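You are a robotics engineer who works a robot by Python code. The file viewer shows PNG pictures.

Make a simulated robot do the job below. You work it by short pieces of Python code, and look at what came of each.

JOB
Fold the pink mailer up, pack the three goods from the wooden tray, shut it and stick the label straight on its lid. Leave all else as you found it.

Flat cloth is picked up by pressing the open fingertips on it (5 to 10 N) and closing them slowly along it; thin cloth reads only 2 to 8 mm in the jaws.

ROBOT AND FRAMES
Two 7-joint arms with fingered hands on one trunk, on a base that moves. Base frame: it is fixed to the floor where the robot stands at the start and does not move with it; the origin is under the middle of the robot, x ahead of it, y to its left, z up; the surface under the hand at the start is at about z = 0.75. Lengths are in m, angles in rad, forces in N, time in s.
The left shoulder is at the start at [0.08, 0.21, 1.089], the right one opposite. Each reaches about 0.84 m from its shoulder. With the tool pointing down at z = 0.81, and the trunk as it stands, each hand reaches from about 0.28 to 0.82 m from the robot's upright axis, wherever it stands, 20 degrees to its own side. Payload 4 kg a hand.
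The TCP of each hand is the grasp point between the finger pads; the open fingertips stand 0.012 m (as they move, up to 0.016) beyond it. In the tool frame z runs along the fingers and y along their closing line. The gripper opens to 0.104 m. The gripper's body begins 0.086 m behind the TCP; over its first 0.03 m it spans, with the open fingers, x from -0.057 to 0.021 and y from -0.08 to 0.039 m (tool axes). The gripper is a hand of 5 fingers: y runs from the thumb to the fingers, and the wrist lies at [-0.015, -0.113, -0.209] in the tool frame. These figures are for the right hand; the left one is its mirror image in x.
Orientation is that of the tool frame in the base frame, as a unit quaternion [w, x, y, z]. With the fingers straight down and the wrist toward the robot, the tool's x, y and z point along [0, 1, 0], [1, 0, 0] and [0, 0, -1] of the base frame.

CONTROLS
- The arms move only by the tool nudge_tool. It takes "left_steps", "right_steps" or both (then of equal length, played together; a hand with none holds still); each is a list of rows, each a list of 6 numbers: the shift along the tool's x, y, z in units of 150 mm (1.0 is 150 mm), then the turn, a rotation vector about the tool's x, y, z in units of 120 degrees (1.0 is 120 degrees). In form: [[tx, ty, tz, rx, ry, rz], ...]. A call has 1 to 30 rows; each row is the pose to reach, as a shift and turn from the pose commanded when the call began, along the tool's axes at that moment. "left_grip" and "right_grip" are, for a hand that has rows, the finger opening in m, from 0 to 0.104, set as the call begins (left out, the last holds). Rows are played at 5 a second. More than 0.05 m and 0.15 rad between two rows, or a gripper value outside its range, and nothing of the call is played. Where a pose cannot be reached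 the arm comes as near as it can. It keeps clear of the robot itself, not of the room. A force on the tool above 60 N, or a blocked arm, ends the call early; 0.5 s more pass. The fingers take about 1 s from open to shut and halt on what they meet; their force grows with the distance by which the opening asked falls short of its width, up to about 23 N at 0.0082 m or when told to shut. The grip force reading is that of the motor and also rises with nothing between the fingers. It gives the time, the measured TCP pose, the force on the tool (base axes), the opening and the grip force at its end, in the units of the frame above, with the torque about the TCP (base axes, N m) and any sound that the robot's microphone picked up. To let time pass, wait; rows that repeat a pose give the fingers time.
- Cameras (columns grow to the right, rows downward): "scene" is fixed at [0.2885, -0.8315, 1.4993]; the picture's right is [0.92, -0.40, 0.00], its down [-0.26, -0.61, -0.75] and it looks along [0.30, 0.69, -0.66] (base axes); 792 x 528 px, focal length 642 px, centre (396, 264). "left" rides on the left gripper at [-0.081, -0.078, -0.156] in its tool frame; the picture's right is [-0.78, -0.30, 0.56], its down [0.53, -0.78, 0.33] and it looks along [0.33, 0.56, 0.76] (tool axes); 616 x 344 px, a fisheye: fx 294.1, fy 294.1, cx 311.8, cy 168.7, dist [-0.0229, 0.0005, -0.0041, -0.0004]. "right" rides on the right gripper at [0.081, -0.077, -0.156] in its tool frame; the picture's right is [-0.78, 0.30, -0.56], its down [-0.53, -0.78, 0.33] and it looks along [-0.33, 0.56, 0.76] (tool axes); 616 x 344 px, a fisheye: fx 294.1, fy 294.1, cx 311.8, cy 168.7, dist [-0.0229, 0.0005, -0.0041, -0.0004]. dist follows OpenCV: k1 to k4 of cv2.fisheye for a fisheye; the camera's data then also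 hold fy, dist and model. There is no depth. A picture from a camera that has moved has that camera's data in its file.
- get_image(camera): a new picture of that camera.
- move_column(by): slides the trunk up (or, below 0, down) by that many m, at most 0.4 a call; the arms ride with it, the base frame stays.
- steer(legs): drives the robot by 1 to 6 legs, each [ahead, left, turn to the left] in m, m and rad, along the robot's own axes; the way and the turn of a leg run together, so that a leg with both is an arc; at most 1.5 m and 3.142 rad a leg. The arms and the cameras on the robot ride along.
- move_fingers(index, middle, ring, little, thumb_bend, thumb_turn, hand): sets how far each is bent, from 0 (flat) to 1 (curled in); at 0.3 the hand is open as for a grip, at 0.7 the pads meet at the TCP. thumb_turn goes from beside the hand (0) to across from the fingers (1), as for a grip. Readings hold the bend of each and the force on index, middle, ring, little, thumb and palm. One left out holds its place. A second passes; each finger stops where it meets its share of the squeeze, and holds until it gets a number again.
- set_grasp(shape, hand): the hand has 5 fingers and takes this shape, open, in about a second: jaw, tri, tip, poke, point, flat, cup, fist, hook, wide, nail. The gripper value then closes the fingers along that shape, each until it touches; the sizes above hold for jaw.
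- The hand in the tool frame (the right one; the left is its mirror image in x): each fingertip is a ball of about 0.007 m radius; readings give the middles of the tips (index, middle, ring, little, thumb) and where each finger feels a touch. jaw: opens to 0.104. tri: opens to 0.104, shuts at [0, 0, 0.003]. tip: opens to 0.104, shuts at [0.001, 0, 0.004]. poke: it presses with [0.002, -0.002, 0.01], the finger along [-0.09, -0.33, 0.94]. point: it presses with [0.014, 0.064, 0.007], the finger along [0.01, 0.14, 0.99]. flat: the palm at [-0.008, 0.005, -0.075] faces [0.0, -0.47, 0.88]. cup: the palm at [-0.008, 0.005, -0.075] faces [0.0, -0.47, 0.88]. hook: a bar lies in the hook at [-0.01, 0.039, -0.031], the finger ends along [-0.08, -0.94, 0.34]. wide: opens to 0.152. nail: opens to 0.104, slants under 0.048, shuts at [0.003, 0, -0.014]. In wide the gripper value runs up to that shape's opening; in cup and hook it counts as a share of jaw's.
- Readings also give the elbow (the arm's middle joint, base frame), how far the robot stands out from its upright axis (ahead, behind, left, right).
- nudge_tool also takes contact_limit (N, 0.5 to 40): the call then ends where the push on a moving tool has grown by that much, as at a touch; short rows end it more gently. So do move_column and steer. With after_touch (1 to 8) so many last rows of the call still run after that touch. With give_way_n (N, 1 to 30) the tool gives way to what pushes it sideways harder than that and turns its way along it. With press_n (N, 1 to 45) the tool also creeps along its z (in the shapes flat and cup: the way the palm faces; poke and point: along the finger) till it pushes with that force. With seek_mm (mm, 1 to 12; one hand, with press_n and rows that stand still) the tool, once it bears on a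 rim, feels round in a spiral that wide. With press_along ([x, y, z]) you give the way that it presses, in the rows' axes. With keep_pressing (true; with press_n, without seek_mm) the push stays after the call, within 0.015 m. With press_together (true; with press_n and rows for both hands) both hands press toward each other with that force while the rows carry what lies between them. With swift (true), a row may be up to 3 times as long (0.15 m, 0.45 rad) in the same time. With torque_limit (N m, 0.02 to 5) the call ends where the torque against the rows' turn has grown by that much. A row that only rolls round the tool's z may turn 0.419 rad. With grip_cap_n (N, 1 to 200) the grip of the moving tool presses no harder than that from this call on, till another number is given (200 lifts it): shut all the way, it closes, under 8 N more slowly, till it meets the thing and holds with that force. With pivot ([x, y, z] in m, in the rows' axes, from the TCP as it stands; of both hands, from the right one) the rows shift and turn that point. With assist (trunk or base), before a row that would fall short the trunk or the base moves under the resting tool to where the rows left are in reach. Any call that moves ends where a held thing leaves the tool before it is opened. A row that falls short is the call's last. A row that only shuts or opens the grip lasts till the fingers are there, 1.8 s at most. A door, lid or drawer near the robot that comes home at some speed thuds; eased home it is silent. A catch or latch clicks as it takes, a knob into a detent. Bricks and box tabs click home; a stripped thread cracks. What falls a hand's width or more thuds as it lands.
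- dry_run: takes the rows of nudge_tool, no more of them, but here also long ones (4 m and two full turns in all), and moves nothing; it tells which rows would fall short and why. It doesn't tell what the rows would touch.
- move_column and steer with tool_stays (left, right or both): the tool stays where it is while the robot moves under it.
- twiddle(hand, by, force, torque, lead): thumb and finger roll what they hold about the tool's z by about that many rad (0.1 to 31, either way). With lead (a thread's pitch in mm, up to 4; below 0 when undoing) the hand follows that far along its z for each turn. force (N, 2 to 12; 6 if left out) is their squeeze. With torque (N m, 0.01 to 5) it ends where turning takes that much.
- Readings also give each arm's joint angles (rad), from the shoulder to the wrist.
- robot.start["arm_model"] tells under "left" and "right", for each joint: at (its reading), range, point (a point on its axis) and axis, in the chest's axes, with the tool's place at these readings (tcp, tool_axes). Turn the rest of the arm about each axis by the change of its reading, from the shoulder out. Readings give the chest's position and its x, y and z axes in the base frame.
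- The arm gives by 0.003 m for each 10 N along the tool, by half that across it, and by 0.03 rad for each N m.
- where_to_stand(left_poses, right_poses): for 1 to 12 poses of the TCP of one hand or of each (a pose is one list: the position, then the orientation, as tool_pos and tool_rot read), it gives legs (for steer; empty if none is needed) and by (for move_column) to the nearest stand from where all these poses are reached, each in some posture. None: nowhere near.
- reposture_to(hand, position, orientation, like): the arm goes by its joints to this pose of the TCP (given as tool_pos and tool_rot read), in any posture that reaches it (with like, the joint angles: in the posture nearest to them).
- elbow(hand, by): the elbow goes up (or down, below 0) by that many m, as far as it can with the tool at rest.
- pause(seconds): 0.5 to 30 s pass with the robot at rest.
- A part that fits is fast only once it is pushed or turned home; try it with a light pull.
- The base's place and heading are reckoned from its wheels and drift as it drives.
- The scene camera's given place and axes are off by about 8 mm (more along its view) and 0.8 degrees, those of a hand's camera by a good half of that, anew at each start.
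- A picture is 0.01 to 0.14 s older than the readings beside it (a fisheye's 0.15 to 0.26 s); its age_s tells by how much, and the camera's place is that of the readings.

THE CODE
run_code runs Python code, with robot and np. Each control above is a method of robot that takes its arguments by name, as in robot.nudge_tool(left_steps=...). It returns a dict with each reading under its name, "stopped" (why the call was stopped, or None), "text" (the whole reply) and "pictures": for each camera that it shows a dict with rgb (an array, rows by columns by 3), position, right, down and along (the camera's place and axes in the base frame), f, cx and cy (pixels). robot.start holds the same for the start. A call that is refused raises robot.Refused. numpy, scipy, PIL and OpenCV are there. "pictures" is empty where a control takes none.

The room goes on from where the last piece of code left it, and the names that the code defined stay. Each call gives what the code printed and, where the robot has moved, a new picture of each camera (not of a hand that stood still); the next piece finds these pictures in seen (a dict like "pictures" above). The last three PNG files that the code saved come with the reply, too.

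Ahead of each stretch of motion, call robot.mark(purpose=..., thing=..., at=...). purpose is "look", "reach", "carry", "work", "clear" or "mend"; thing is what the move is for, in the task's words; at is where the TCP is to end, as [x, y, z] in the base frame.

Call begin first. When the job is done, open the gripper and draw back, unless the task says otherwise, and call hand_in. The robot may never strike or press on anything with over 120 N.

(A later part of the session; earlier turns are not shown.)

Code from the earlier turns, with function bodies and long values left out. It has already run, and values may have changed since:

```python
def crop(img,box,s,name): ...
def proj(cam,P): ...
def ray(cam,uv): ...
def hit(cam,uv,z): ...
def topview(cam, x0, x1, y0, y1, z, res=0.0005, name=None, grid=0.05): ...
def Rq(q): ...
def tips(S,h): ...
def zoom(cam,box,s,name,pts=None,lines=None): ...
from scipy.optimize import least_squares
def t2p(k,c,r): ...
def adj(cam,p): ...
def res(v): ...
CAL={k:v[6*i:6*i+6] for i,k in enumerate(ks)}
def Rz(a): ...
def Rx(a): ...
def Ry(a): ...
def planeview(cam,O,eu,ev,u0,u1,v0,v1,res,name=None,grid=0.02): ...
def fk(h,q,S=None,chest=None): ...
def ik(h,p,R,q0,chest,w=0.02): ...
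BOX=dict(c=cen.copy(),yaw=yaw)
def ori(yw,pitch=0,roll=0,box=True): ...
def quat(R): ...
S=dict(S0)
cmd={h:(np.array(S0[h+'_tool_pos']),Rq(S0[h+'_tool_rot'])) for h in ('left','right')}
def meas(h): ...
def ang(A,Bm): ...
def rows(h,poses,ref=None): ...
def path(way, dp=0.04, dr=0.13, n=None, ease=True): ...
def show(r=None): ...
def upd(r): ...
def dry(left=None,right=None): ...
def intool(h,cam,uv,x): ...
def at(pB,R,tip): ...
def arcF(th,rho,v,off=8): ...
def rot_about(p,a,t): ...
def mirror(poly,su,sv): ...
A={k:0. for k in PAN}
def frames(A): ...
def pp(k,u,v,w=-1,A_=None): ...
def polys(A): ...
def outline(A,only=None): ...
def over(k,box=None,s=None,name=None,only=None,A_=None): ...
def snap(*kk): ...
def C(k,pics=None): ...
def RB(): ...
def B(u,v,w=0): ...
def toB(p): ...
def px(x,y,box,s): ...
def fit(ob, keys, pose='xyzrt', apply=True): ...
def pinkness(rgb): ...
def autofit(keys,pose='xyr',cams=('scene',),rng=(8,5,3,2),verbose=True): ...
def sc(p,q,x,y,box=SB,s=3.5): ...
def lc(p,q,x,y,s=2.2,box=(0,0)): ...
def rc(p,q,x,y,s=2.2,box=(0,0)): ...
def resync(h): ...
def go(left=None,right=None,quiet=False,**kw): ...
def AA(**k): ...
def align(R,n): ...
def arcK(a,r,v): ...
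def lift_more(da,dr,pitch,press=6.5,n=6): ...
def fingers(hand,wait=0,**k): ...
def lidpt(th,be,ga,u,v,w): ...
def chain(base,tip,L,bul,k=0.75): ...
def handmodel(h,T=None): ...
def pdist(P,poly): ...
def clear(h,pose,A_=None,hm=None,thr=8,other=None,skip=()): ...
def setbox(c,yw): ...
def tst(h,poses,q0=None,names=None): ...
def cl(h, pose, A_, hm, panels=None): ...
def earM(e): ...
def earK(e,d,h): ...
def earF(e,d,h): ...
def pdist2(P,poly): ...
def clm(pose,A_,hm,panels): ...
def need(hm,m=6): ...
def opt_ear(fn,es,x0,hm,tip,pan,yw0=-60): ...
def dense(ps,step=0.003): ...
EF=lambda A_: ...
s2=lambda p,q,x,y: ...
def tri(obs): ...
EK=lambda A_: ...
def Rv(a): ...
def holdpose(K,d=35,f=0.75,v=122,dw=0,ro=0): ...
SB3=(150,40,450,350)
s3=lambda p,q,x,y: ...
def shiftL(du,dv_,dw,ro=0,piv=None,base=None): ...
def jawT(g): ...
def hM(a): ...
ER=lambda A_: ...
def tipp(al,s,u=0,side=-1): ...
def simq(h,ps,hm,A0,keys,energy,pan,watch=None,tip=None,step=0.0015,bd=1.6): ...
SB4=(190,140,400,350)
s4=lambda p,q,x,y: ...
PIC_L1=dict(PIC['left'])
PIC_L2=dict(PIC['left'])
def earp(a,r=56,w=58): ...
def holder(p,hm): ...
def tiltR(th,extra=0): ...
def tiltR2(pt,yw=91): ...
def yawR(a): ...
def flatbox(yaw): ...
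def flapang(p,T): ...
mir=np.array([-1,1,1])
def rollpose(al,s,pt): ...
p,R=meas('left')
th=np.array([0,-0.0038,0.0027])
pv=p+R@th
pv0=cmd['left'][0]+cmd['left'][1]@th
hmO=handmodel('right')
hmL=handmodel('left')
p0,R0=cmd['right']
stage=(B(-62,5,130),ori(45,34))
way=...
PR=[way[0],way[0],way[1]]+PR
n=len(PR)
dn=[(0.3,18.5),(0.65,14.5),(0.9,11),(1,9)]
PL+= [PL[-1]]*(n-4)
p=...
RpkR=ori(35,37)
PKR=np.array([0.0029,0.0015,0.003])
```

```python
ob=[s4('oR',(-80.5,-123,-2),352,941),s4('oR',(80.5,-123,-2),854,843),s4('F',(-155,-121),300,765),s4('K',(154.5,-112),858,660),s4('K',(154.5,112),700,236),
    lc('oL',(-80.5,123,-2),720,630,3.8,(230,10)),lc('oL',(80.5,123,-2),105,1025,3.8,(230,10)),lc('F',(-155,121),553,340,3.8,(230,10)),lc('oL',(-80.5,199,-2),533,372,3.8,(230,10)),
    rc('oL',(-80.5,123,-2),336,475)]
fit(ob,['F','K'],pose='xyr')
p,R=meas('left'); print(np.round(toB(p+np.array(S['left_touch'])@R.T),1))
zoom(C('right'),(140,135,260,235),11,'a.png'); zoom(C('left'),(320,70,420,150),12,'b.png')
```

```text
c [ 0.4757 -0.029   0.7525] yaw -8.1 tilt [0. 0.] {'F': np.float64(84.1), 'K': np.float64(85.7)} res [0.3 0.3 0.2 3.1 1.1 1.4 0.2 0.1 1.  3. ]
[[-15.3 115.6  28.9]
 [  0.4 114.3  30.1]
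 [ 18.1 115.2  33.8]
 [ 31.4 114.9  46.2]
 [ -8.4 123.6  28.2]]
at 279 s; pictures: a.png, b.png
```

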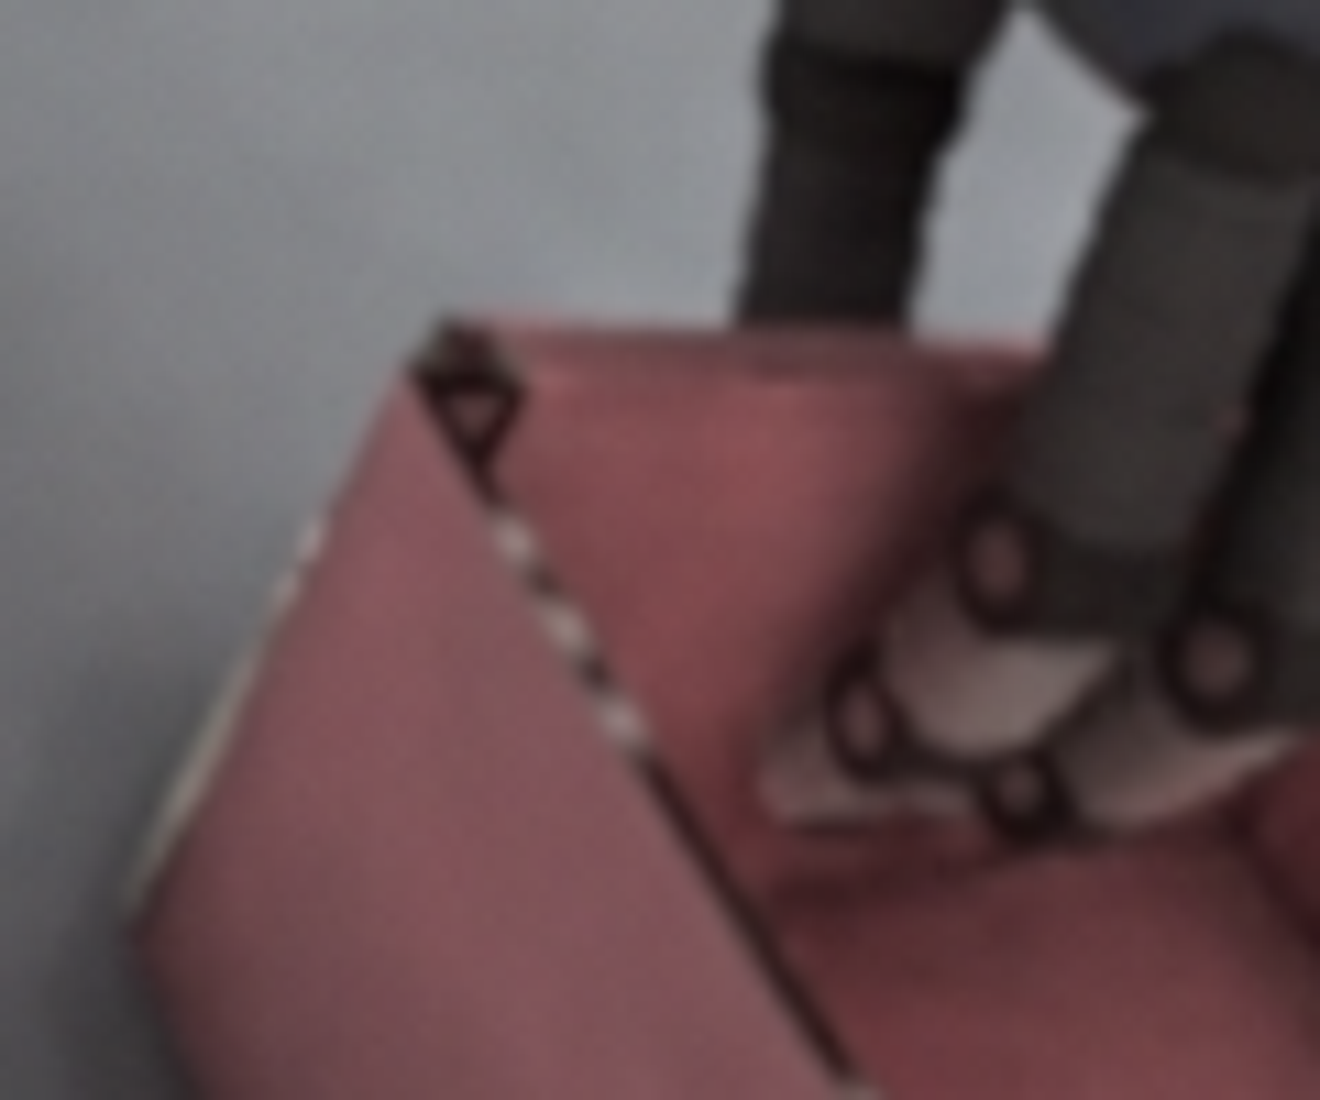

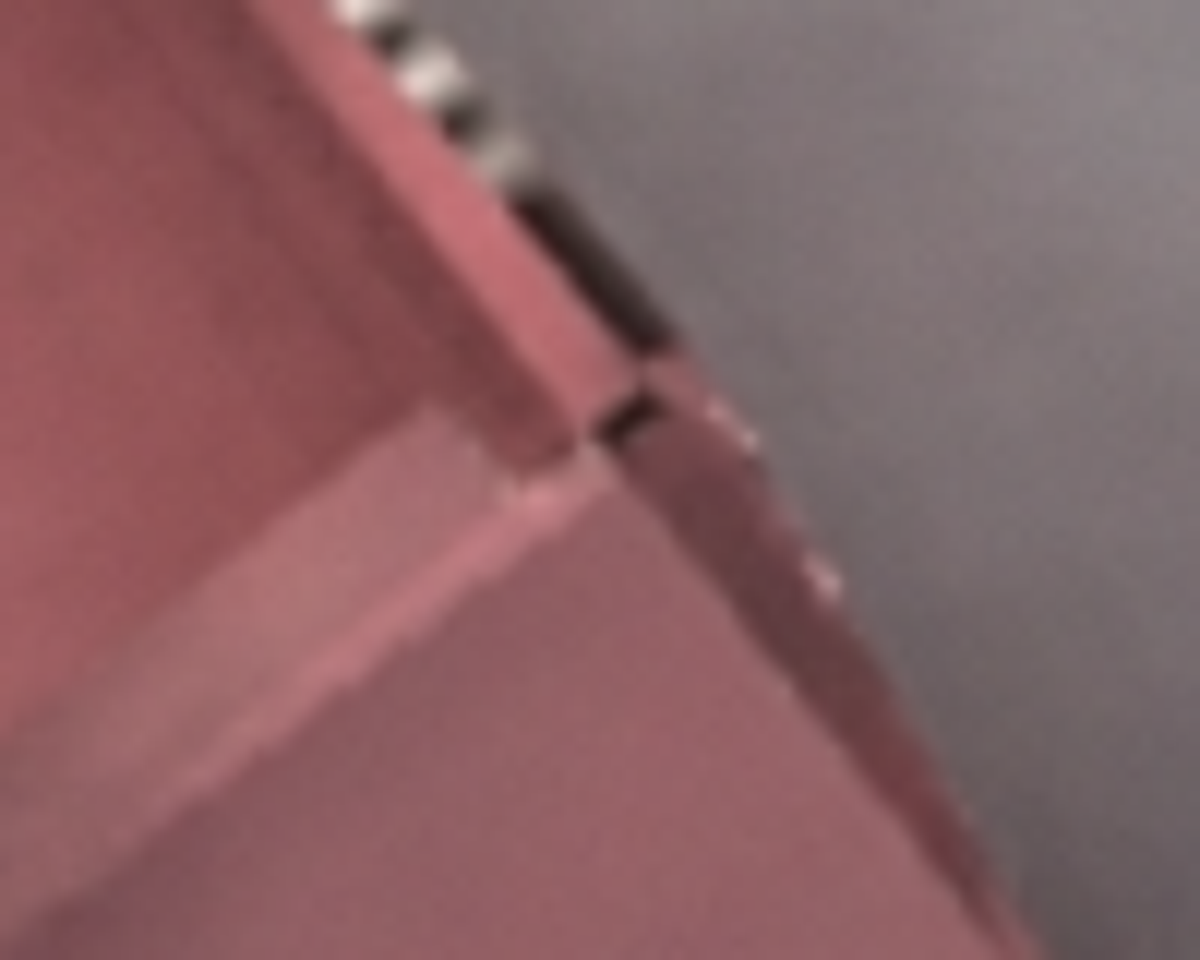

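```python
X,e=tri([(C('right'),px(520,385,(140,135),11)),(C('left'),px(432,405,(320,70),12))]); print(np.round(toB(X),1),e)
vin=toB(X)[1]
RpkR=ori(33,37); hmL=handmodel('left'); pLm=meas('left')
TpR=np.array([[0.0029,0.0015,0.003],[-0.0098,-0.0038,-0.0472],[-0.0246,-0.0071,-0.0553],[-0.0369,-0.0081,-0.0616],[0.0058,-0.0035,-0.04]]); hmP=handmodel('right',TpR)
vt=float(np.clip(vin+1.2,116,119))
pre=at((-59,vt,91),RpkR,PKR)
PR=path([cmd['right'],at((-63,88,112),ori(38,36),PKR),pre])
for p in PR[-2:]+[at((-59,vt,81),RpkR,PKR)]: print(clear('right',p,A,hmP,6,other=(hmL,pLm)))
go(right=PR)
print(S['right_fingertips'][0],np.round(toB(tips(S,'right')[0]),1))
snap('left'); zoom(C('left'),(240,20,440,200),6,'a.png',pts=[tips(S,'right')[0]])
```

```text
[-77.2 116.8  76.2] [np.float64(1.1), np.float64(2.0)]
idx1/OTHER palm:24
idx1/OTHER palm:22
idx2/sL:-2 idx2/iL:-2 idx2/oL:0 idx2/eFL:1 th1/F:3 mid0/OTHER palm:18
t 281.5 stopped: None
left B [ -8.5 129.1  29.8] xyz [0.4854 0.1001 0.7823] F [1.1, -0.5, 4.4] gap 0.0107 ff [9.8, 3.9, 2.0, 0.7, 16.7, 0.0] elb [0.2253, 0.2697, 0.9599] err [1.1 0.3 3.2] 0.011
right B [-56.9 117.2  91. ] xyz [0.4358 0.0951 0.8435] F [0.0, -0.1, -0.4] gap 0.0 ff [0.1, 0.0, 0.0, 0.0, 0.0, 0.1] elb [-0.0193, -0.1607, 0.9385] err [0. 0. 0.] 0.013
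  > left_touch: [[-0.0073, 0.0145, 0.0028], [0.0099, 0.0144, 0.0018], [0.0269, 0.0128, -0.0014], [0.0414, 0.0144, -0.0143], [0.0004, 0.005, 0.0031]]
  > right joints allow a turn about the tool's z of: [0.0, -0.175]
  > stops so far: 1, the hardest at 63 N
[0.0021, 0.0008, 0.003] [-56.  120.3  89.1]
at 281 s; pictures: scene, right, a.png
```

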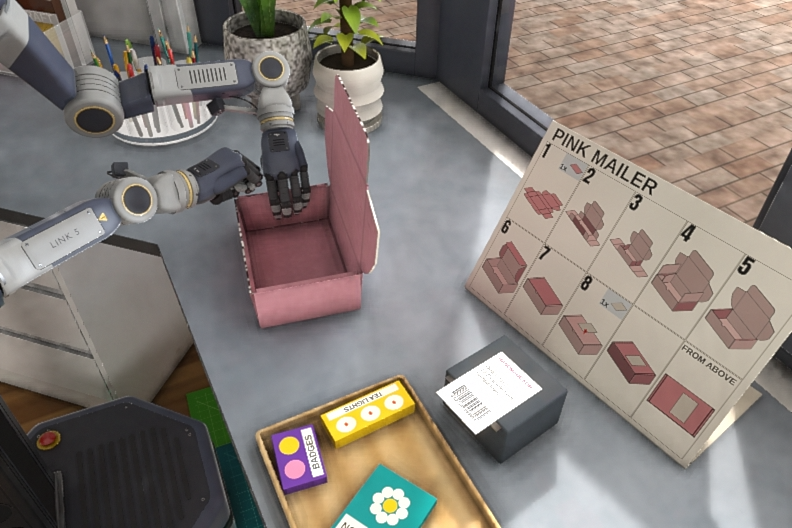

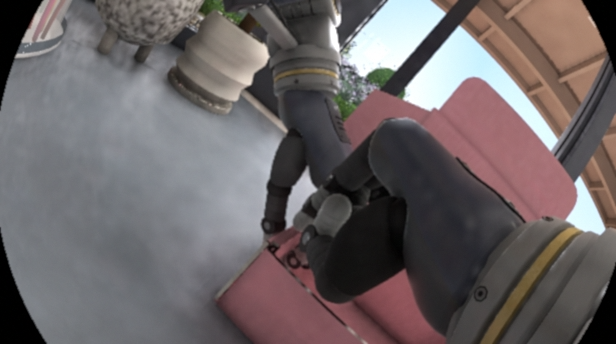

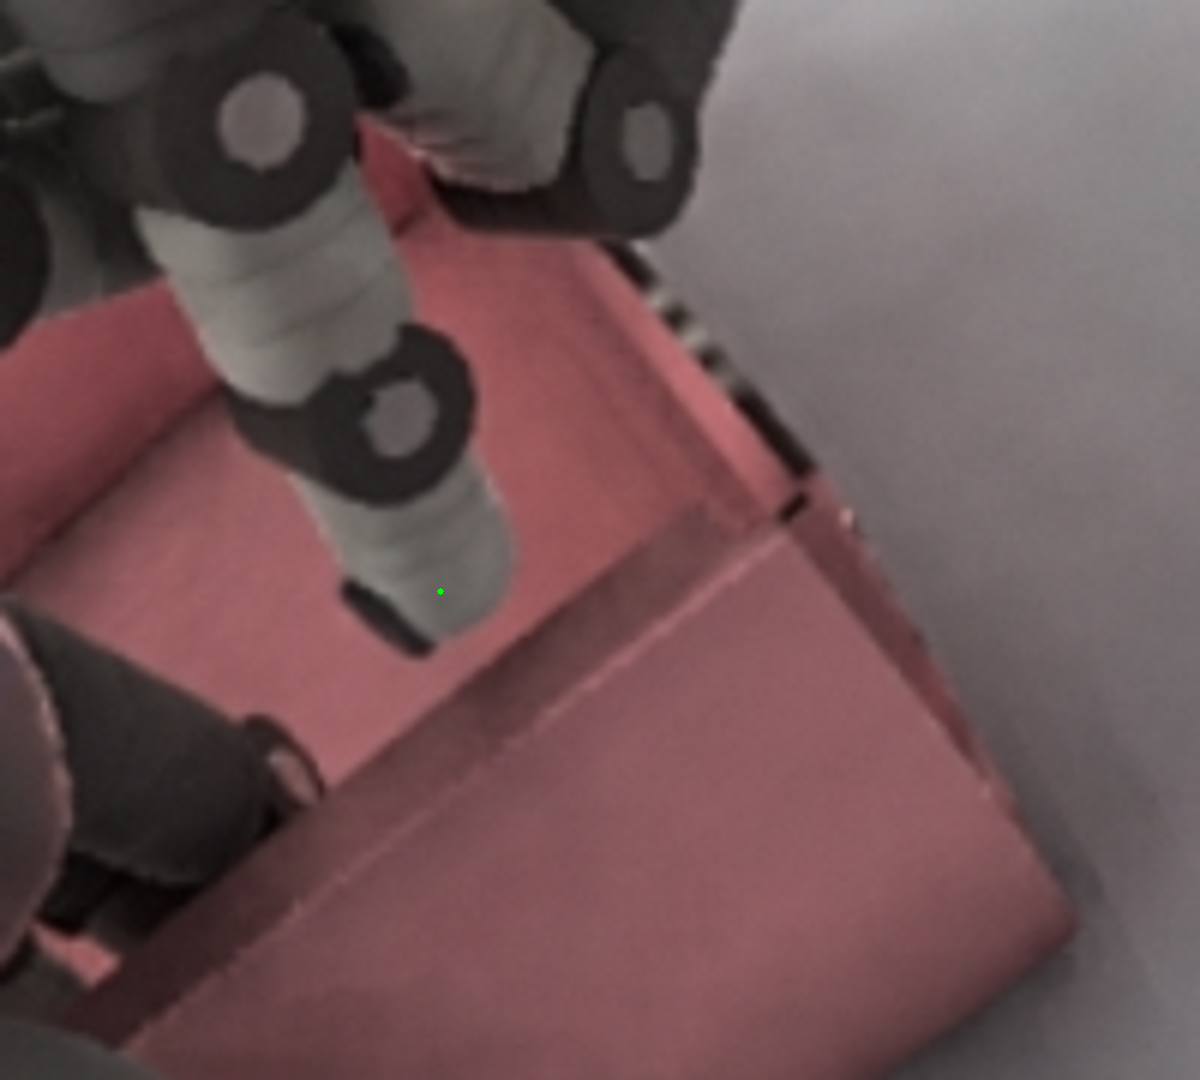

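```python
PKR=np.array(S['right_fingertips'][0]); cmd['right']=(cmd['right'][0],RpkR) if ang(cmd['right'][1],RpkR)<0.02 else cmd['right']
tg=[at((-56,v,w),RpkR,PKR) for v,w in ((118.2,86.5),(117.6,84),(117.6,81),(117.6,78),(117.6,75),(117.6,73))]
robot.mark(purpose='work',thing="top of the mailer's left side wall",at=[float(x) for x in np.round(tg[-1][0],3)])
r=go(right=tg,contact_limit=25)
print(np.round(toB(tips(S,'right')[0]),1))
snap('left'); zoom(C('left'),(240,20,440,200),6,'a.png',pts=[tips(S,'right')[0]])
```

```text
t 283.0 stopped: None
left B [ -8.7 129.3  29.6] xyz [0.4853 0.1003 0.7821] F [2.1, 0.0, 1.7] gap 0.0108 ff [10.1, 4.1, 2.2, 0.8, 16.6, 0.1] elb [0.2282, 0.2703, 0.9656] err [1.  0.5 3. ] 0.01
right B [-59.2 113.9  82.4] xyz [0.4331 0.0921 0.8349] F [-2.0, -0.8, 12.8] gap 0.0 ff [12.2, 0.0, 0.1, 0.0, 0.1, 0.0] elb [-0.0218, -0.1555, 0.9403] err [-2.4 -0.3  7.5] 0.014
  > left_touch: [[-0.0072, 0.0148, 0.0027], [0.0101, 0.0145, 0.0026], [0.0266, 0.0134, -0.0026], [0.0401, 0.0139, -0.0141], [0.0003, 0.0048, 0.0027]]
  > right_touch: [[0.0009, -0.0003, 0.0068], -, -, -, -]
  > right joints allow a turn about the tool's z of: [0.0, -0.175]
  > heard: click, click
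  > stops so far: 1, the hardest at 63 N
[-56.4 118.1  81.2]
at 283 s; pictures: scene, right, a.png
```

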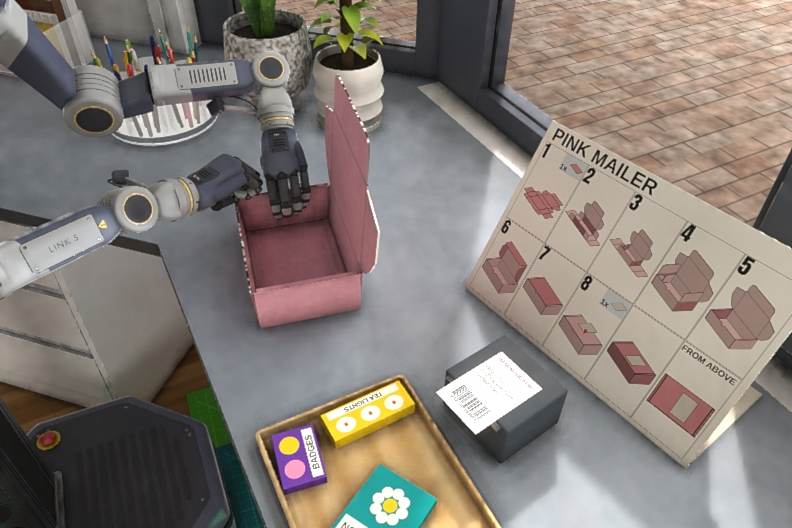

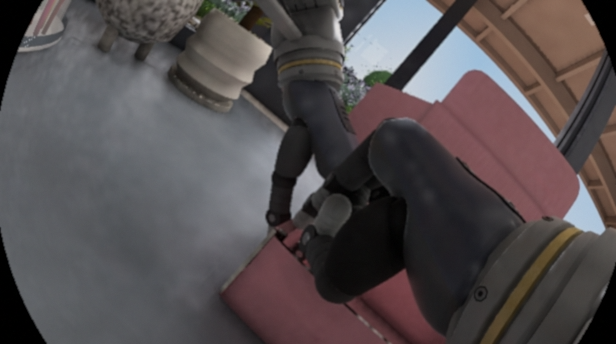

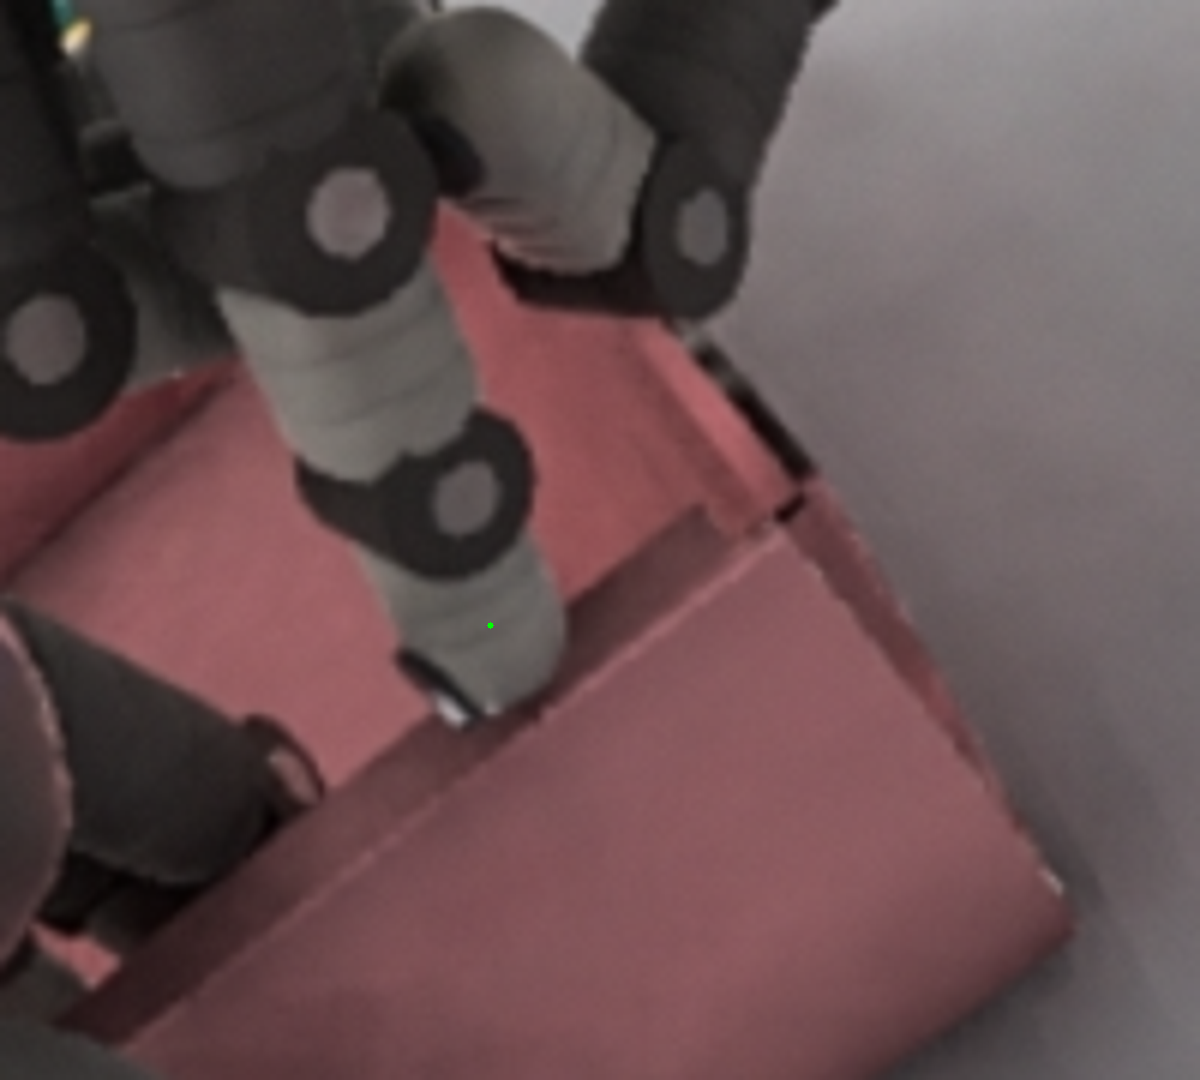

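```python
A.update(sL=90,iL=90)
snap('scene')
zoom(C('scene'),(245,360,545,528),5,'a.png')
c1=adj(PIC_L2,CAL['left']); zoom(c1,(310,10,550,170),6,'b.png')
c0_=adj(PIC_L1,CAL['left']); zoom(c0_,(390,15,530,140),9,'c.png')
print(c1['position'],c0_['position'])
```

```text
[ 0.21079725 -0.09700646  0.91138778] [0.24021949 0.03101987 0.96132863]
at 283 s; pictures: a.png, b.png, c.png
```

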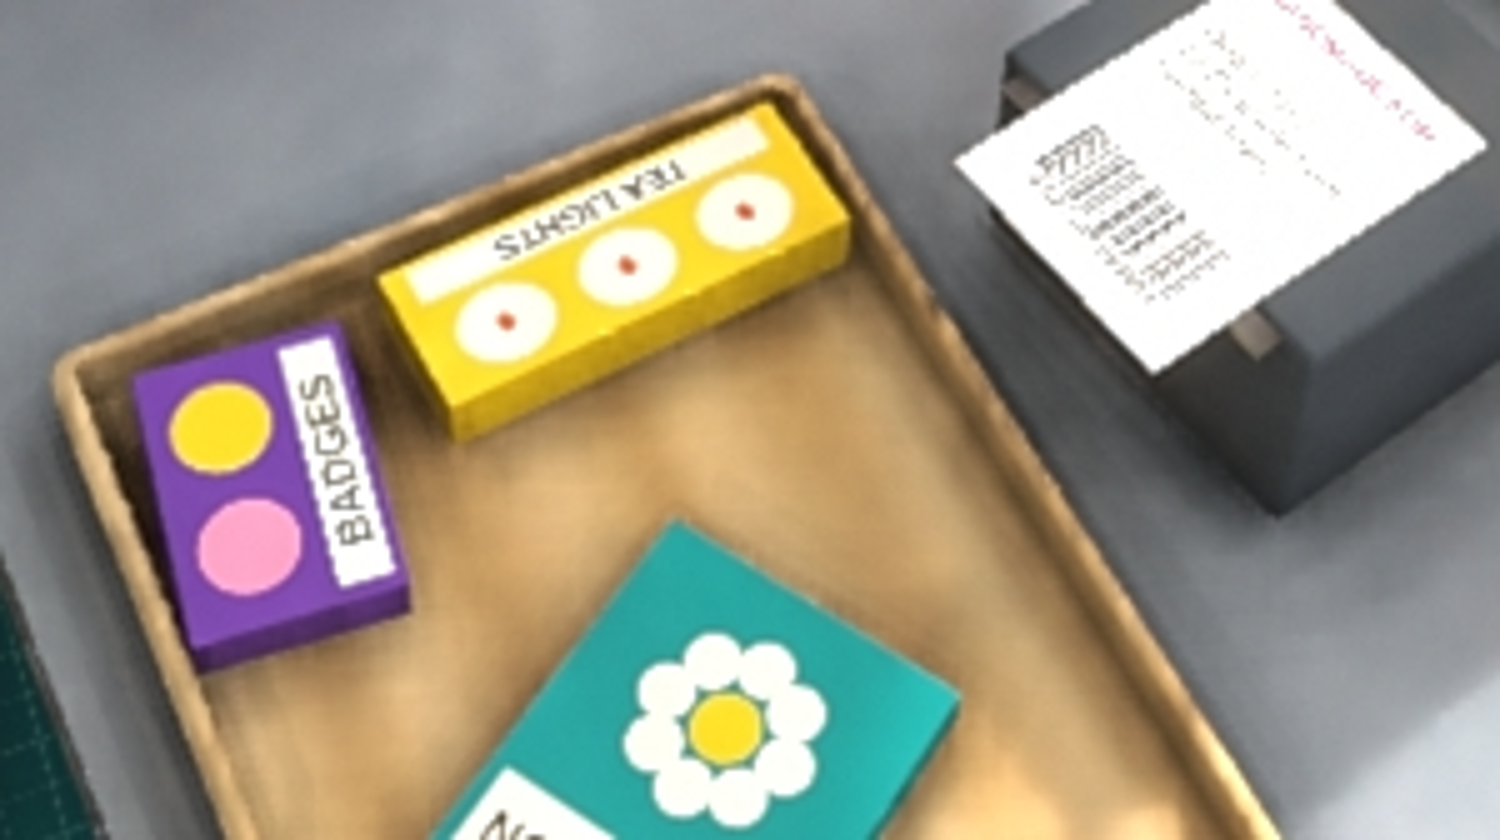

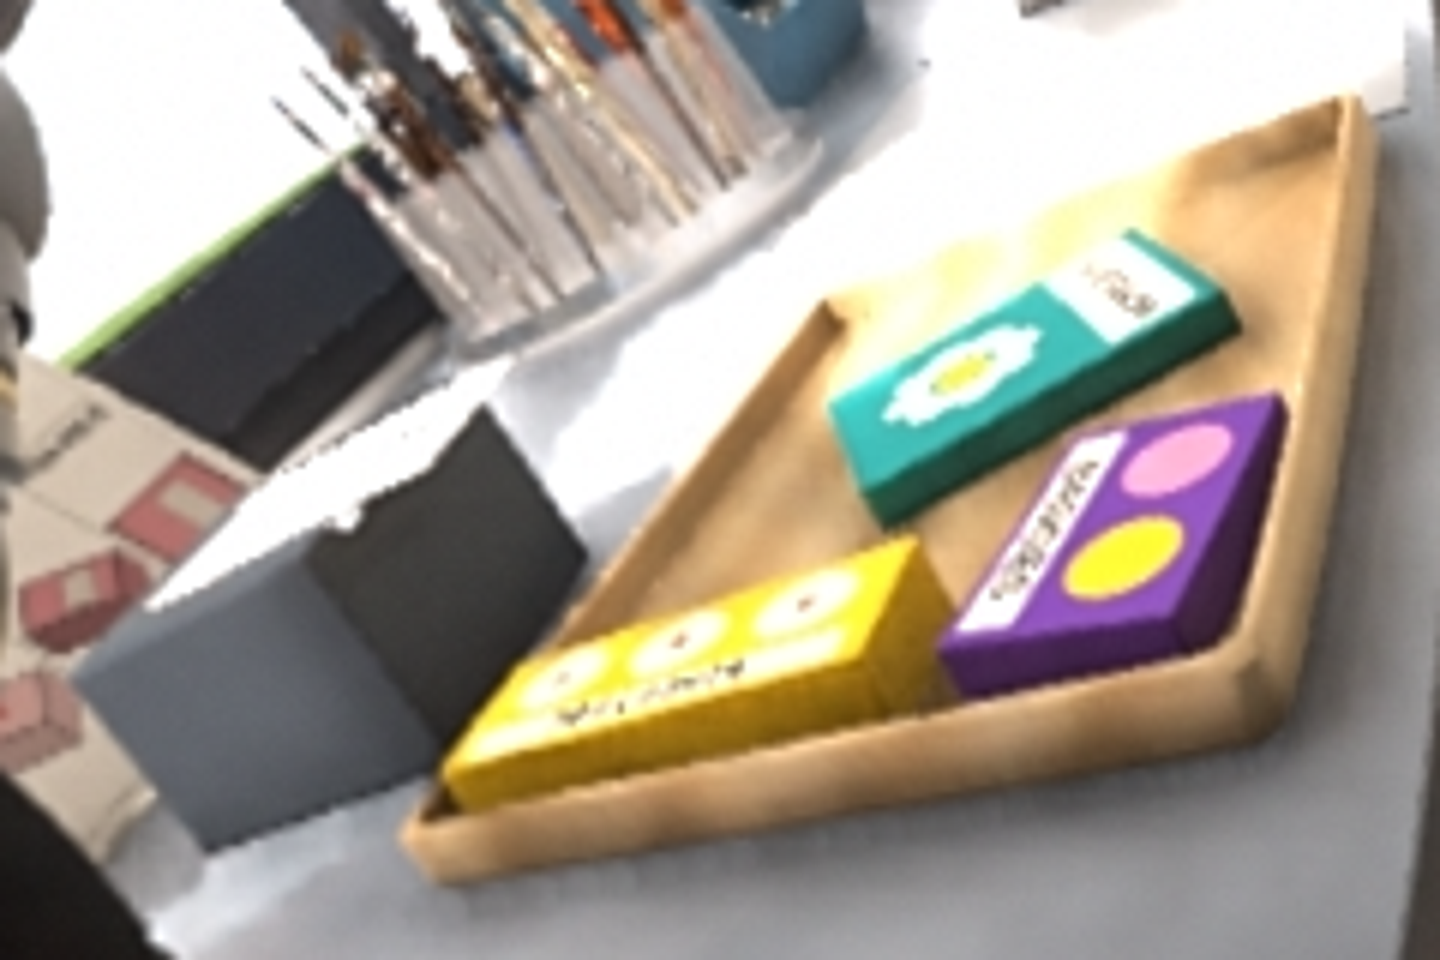

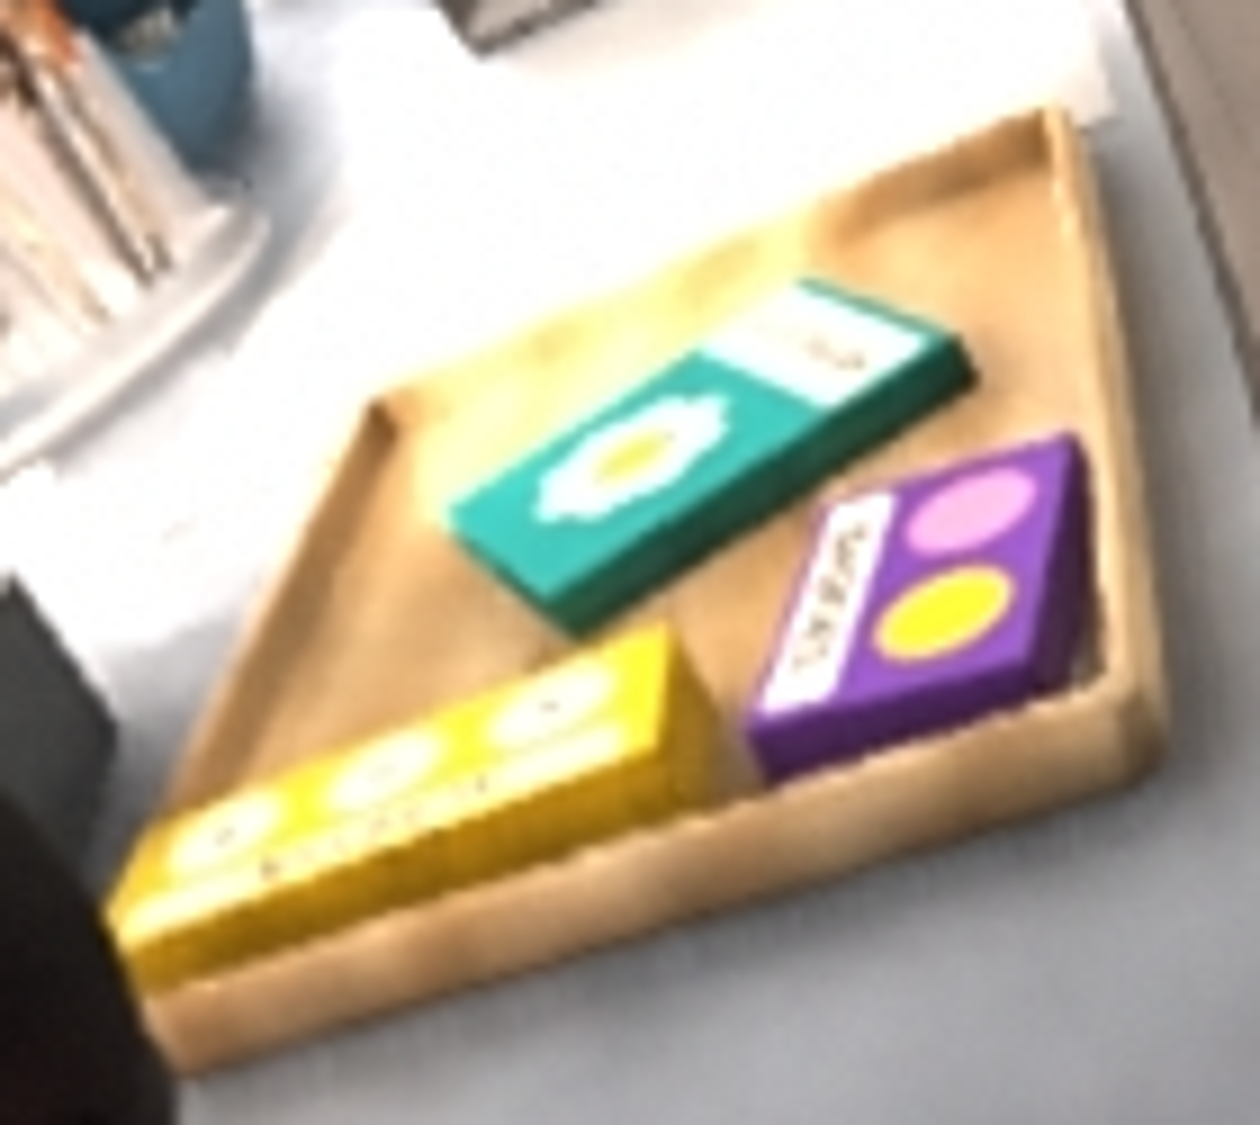

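```python
cS=C('scene'); VS=lambda x,y:(cS,px(x,y,(245,360),5)); V2=lambda x,y:(c1,px(x,y,(310,10),6)); V1=lambda x,y:(c0_,px(x,y,(390,15),9))
def cub(x,s): 
    return np.array([x[0],x[1],x[2]])+Rz(x[3])@np.array([s[0]*x[4]/2,s[1]*x[5]/2,-s[2]*x[6]])
def fitcub(obs,x0):
    f=lambda x:np.concatenate([proj(c,cub(x,s))-uv for s,(c,uv) in obs])
    r=least_squares(f,x0,loss='soft_l1'); print(np.round(r.x[:3],4),'yaw',round(np.degrees(r.x[3]),1),'LWH',np.round(r.x[4:]*1000,1),np.round(np.linalg.norm(r.fun.reshape(-1,2),axis=1),1)); return r.x
obY=[((-1,1,0),VS(379,275)),((1,1,0),VS(768,102)),((1,-1,0),VS(850,215)),((-1,-1,0),VS(452,407)),((-1,-1,1),VS(456,442)),((1,-1,1),VS(850,255)),
     ((1,1,0),V2(443,772)),((-1,1,0),V2(872,690)),((-1,-1,0),V2(915,537)),((-1,-1,0),V1(670,622)),((-1,1,0),V1(657,757)),((-1,-1,1),V1(725,725))]
GY=fitcub(obY,[0.475,-0.35,0.785,0,0.12,0.04,0.025])
obP=[((-1,1,0),VS(134,378)),((1,1,0),VS(341,320)),((1,-1,0),VS(409,584)),((-1,-1,0),VS(196,648)),((1,-1,1),VS(410,612)),((-1,-1,1),VS(202,675)),
     ((1,1,0),V2(941,643)),((-1,1,0),V2(1171,612)),((-1,-1,0),V2(1281,392)),((1,-1,0),V2(1072,432)),((1,1,0),V1(748,728)),((-1,1,0),V1(1027,667)),((-1,-1,0),V1(1075,432)),((1,-1,0),V1(828,497))]
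GP=fitcub(obP,[0.365,-0.38,0.78,0,0.055,0.085,0.02])
obT=[((1,1,0),VS(678,519)),((1,-1,0),VS(961,694)),((1,1,0),V2(866,497)),((1,-1,0),V2(828,402)),((-1,-1,0),V2(1128,228)),((-1,1,0),V2(1222,290)),((1,1,1),V2(885,528)),((-1,1,1),V2(1243,326)),
     ((1,1,0),V1(552,598)),((1,-1,0),V1(448,516)),((-1,-1,0),V1(805,279)),((-1,1,0),V1(955,335)),((1,1,1),V1(580,638)),((-1,1,1),V1(980,376))]
GT=fitcub(obT,[0.43,-0.52,0.775,0.6,0.13,0.09,0.015])
print(tri([VS(70,368),V2(1240,650),V1(1118,675)]),tri([VS(780,80),V2(410,826)]))
print(tri([VS(953,162),V2(350,528)]),tri([VS(1153,375),V2(437,470)]))
```

```text
[ 0.4708 -0.3607  0.7741] yaw 5.9 LWH [120.1  44.3  19. ] [0.6 0.1 0.4 0.4 0.8 0.8 1.5 5.4 0.9 1.2 0.4 1.1]
[ 0.3642 -0.3881  0.7701] yaw -5.3 LWH [53.6 79.2 13.3] [0.1 1.2 0.2 0.4 0.4 0.5 0.4 0.1 0.7 0.9 0.8 1.  0.7 1. ]
[ 0.4317 -0.5033  0.7672] yaw 32.9 LWH [109.   83.9  10.3] [1.1 0.5 0.9 0.4 0.7 0.6 0.2 0.1 0.4 0.8 0.7 0.4 0.9 0.8]
(array([ 0.3256624 , -0.33540342,  0.76785342]), [np.float64(0.9), np.float64(0.8), np.float64(1.1)]) (array([ 0.53599601, -0.32319698,  0.76852341]), [np.float64(0.2), np.float64(0.2)])
(array([ 0.55802059, -0.38991893,  0.81745055]), [np.float64(7.5), np.float64(6.1)]) (array([ 0.58455832, -0.45631802,  0.80234784]), [np.float64(10.7), np.float64(7.4)])
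at 283 s; pictures: none, as the robot has not moved
```

```python
def oriB(y,p=0,r=0): return ori(y,p,r,box=False)
def gpose(G_,yawdeg,z,dx=0.008,dy=0):
    R=oriB(yawdeg); p=np.array([G_[0],G_[1],z])+R@np.array([dx,dy,0]); return (p,R)
hovY=gpose(GY,95.9,0.85,0.008,0.003)
for nm,p in [('Y',gpose(GY,95.9,0.768)),('T',gpose(GT,-57.1,0.768)),('P',gpose(GP,84.7,0.768))]: tst('right',[p],q0=[0.9,0.44,-1.09,1.46,0.99,-1.49,-1.29] if nm!='T' else [-0.6,0.4,0.2,1.6,-0.2,-1.5,0.2],names=[nm])
for nm,pB,R,g in [('Y',(-2,-46,12),ori(90),0.056),('T',(0,54,12),ori(0),0.095),('P',(-6,40,23),ori(90),0.091)]:
    print(nm,clear('right',(B(*pB),R),A,handmodel('right',jawT(g)),20,skip=('base',)))
pl,Rl=cmd['left']; pr,Rr=cmd['right']
wait=(B(-110,165,135),ori(-30,10))
PL=path([(pl,Rl),(pl+np.array([0,0,0.004]),Rl),(B(-9,127,70),ori(-90,7)),(B(-16,130,110),ori(-86,7)),wait])
PR=path([(pr,Rr),(pr+np.array([0,0,0.028]),Rr),(B(-85,40,135),ori(42,30)),(B(-60,-150,135),ori(70,14)),(hovY[0]+np.array([-0.01,0.02,0.02]),oriB(90,3)),hovY])
print(len(PL),len(PR))
PL=[PL[0]]+PL; PL+= [PL[-1]]*(len(PR)-len(PL))
hm5=handmodel('left',jawT(0.05)*mir); hmP=handmodel('right')
for a,b in zip(PL,PR): print(np.round(toB(a[0])),np.round(toB(b[0])),clear('left',a,A,hm5,6,other=(hmP,b)),'|',clear('right',b,A,hmP,10),holder(a,hm5))
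dry(left=PL,right=PR)
```

```text
right Y [ 0.463 -0.362  0.768] err 0.0000 0.000 [ 0.89  0.86 -0.91  0.74  1.24 -1.68 -2.01] elb [ 0.2  -0.39  1.01] wr [ 0.49 -0.47  0.98]
right T [ 0.438 -0.499  0.768] err 0.0000 0.000 [ 0.09  0.3   0.67  1.43 -0.35 -1.04  0.27] elb [ 0.15 -0.2   0.93] wr [ 0.36 -0.41  0.98]
right P [ 0.356 -0.387  0.768] err 0.0000 0.000 [ 1.38  0.59 -1.    1.2   1.09 -1.79 -1.9 ] elb [ 0.09 -0.37  0.96] wr [ 0.36 -0.5   0.98]
Y th0/iR:14 th1/iR:14 th0/sR:17 th2/iR:17 th1/eFR:20 th0/eFR:20
T th1/F:15 th2/F:15 ring1/K:16 ring2/K:16 mid1/K:17 mid2/K:17 idx2/K:17 lit1/K:18 lit2/K:18 idx1/K:19
P ring1/iL:13 lit1/iL:13 ring2/iL:13 mid1/iL:14 lit2/iL:14 mid2/iL:14 idx1/iL:15 idx2/iL:15 lit1/sL:16 ring0/iL:16 lit0/iL:16 lit0/sL:16 mid0/iL:17 ring1/eKL:17 lit1/eKL:17 ring2/eKL:18 mid1/eKL:18 lit2/eKL:18 idx0/iL:19 mid2/eKL:19 ring0/sL:19 ring1/oL:19 lit1/oL:19 idx1/eFL:20 ring2/oL:20 idx2/eFL:20
12 15
[ -9. 128.  41.] [-57. 115.  92.] palm/OTHER mid0:14 | idx2/sL:8 idx2/iL:8 idx2/oL:9 206
[ -9. 128.  41.] [-61. 107. 114.] palm/OTHER idx2:22 |  206
[ -9. 127.  73.] [-80.  69. 131.]  |  207
[-16. 130. 110.] [-84.  30. 135.]  |  195
[-24. 133. 116.] [-79.  -7. 135.]  |  178
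[-32. 137. 122.] [-74. -46. 135.]  |  164
[-42. 140. 126.] [-69. -85. 135.]  |  152
[-53. 144. 129.] [ -64. -125.  135.]  |  144
[-64. 149. 132.] [ -58. -162.  135.]  |  139
[-77. 153. 134.] [ -45. -200.  134.]  |  138
[-91. 158. 135.] [ -25. -238.  131.]  |  141
[-104.  163.  135.] [  -4. -272.  126.]  |  147
[-110.  165.  135.] [  15. -302.  120.]  |  150
[-110.  165.  135.] [  28. -321.  108.]  |  150
[-110.  165.  135.] [  33. -328.   98.]  |  150
every row is in reach
left fingertips at the last pose, as now bent (base frame): [[0.401, 0.134, 0.886], [0.41, 0.147, 0.888], [0.421, 0.161, 0.891], [0.429, 0.173, 0.903], [0.389, 0.15, 0.884]]
right fingertips at the last pose, as now bent (base frame): [[0.455, -0.358, 0.848], [0.466, -0.363, 0.899], [0.482, -0.365, 0.908], [0.494, -0.364, 0.915], [0.451, -0.364, 0.893]]
at 283 s; pictures: scene
```

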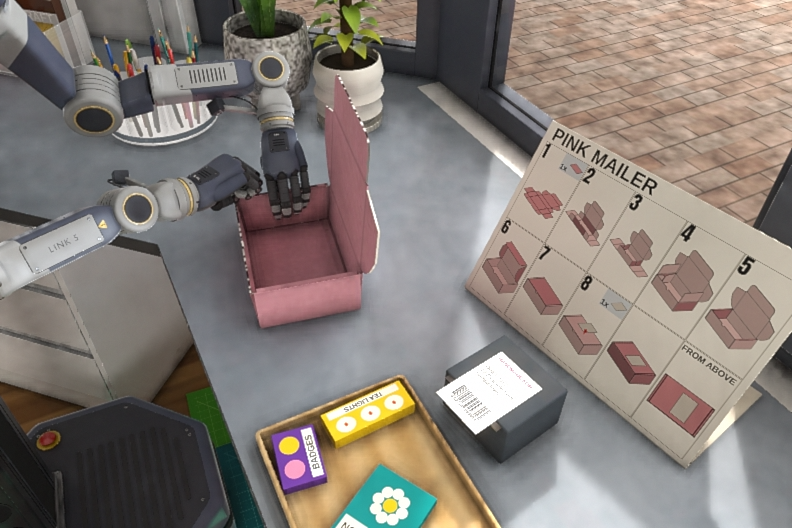

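```python
PLb=path([(pl+np.array([0,0,0.003]),Rl),(B(-9,127,70),ori(-90,7)),(B(-16,130,110),ori(-86,7)),wait])
PL=[(pl+np.array([0,0,0.002]),Rl),(pl+np.array([0,0,0.003]),Rl),(pl+np.array([0,0,0.003]),Rl)]+PLb
n=max(len(PL),len(PR)); PL+=[PL[-1]]*(n-len(PL)); PR+=[PR[-1]]*(n-len(PR)); print(n)
robot.mark(purpose='reach',thing='tea lights',at=[float(x) for x in np.round(hovY[0],3)])
go(left=PL,right=PR,left_grip=0.05)
upd(robot.set_grasp(shape='jaw',hand='right'))
snap('scene','left','right')
def cublines(x): 
    T=[cub(x,s) for s in [(1,1,0),(1,-1,0),(-1,-1,0),(-1,1,0),(1,1,0)]]; Bo=[cub(x,s) for s in [(1,1,1),(1,-1,1),(-1,-1,1),(-1,1,1),(1,1,1)]]; return [np.array(T),np.array(Bo)]
zoom(C('right'),(0,0,616,344),2.4,'a.png',lines=cublines(GY)+cublines(GP)+cublines(GT)); over('scene',SB3,3.5,'b.png'); over('left',name='c.png')
```

```text
15
t 287.4 stopped: None
left B [-111.1  165.3  132.5] xyz [0.3889 0.1503 0.885 ] F [0.5, 0.4, 0.2] gap 0.0505 ff [0.1, 0.0, 0.1, 0.1, 0.1, 0.0] elb [0.0247, 0.1815, 0.9249] err [-1.1  0.4 -2.5] 0.008
right B [  27.8 -330.    98.6] xyz [ 0.4569 -0.3596  0.8511] F [0.0, 1.1, 0.7] gap 0.0 ff [0.0, 0.0, 0.0, 0.0, 0.0, 0.0] elb [0.2029, -0.3788, 0.9997] err [0. 0. 0.] 0.0
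  > left joints allow a turn about the tool's z of: [3.84, -1.745]
  > right joints allow a turn about the tool's z of: [3.491, -1.571]
  > stops so far: 1, the hardest at 63 N
at 289 s; pictures: scene, right, left, a.png, b.png, c.png
```

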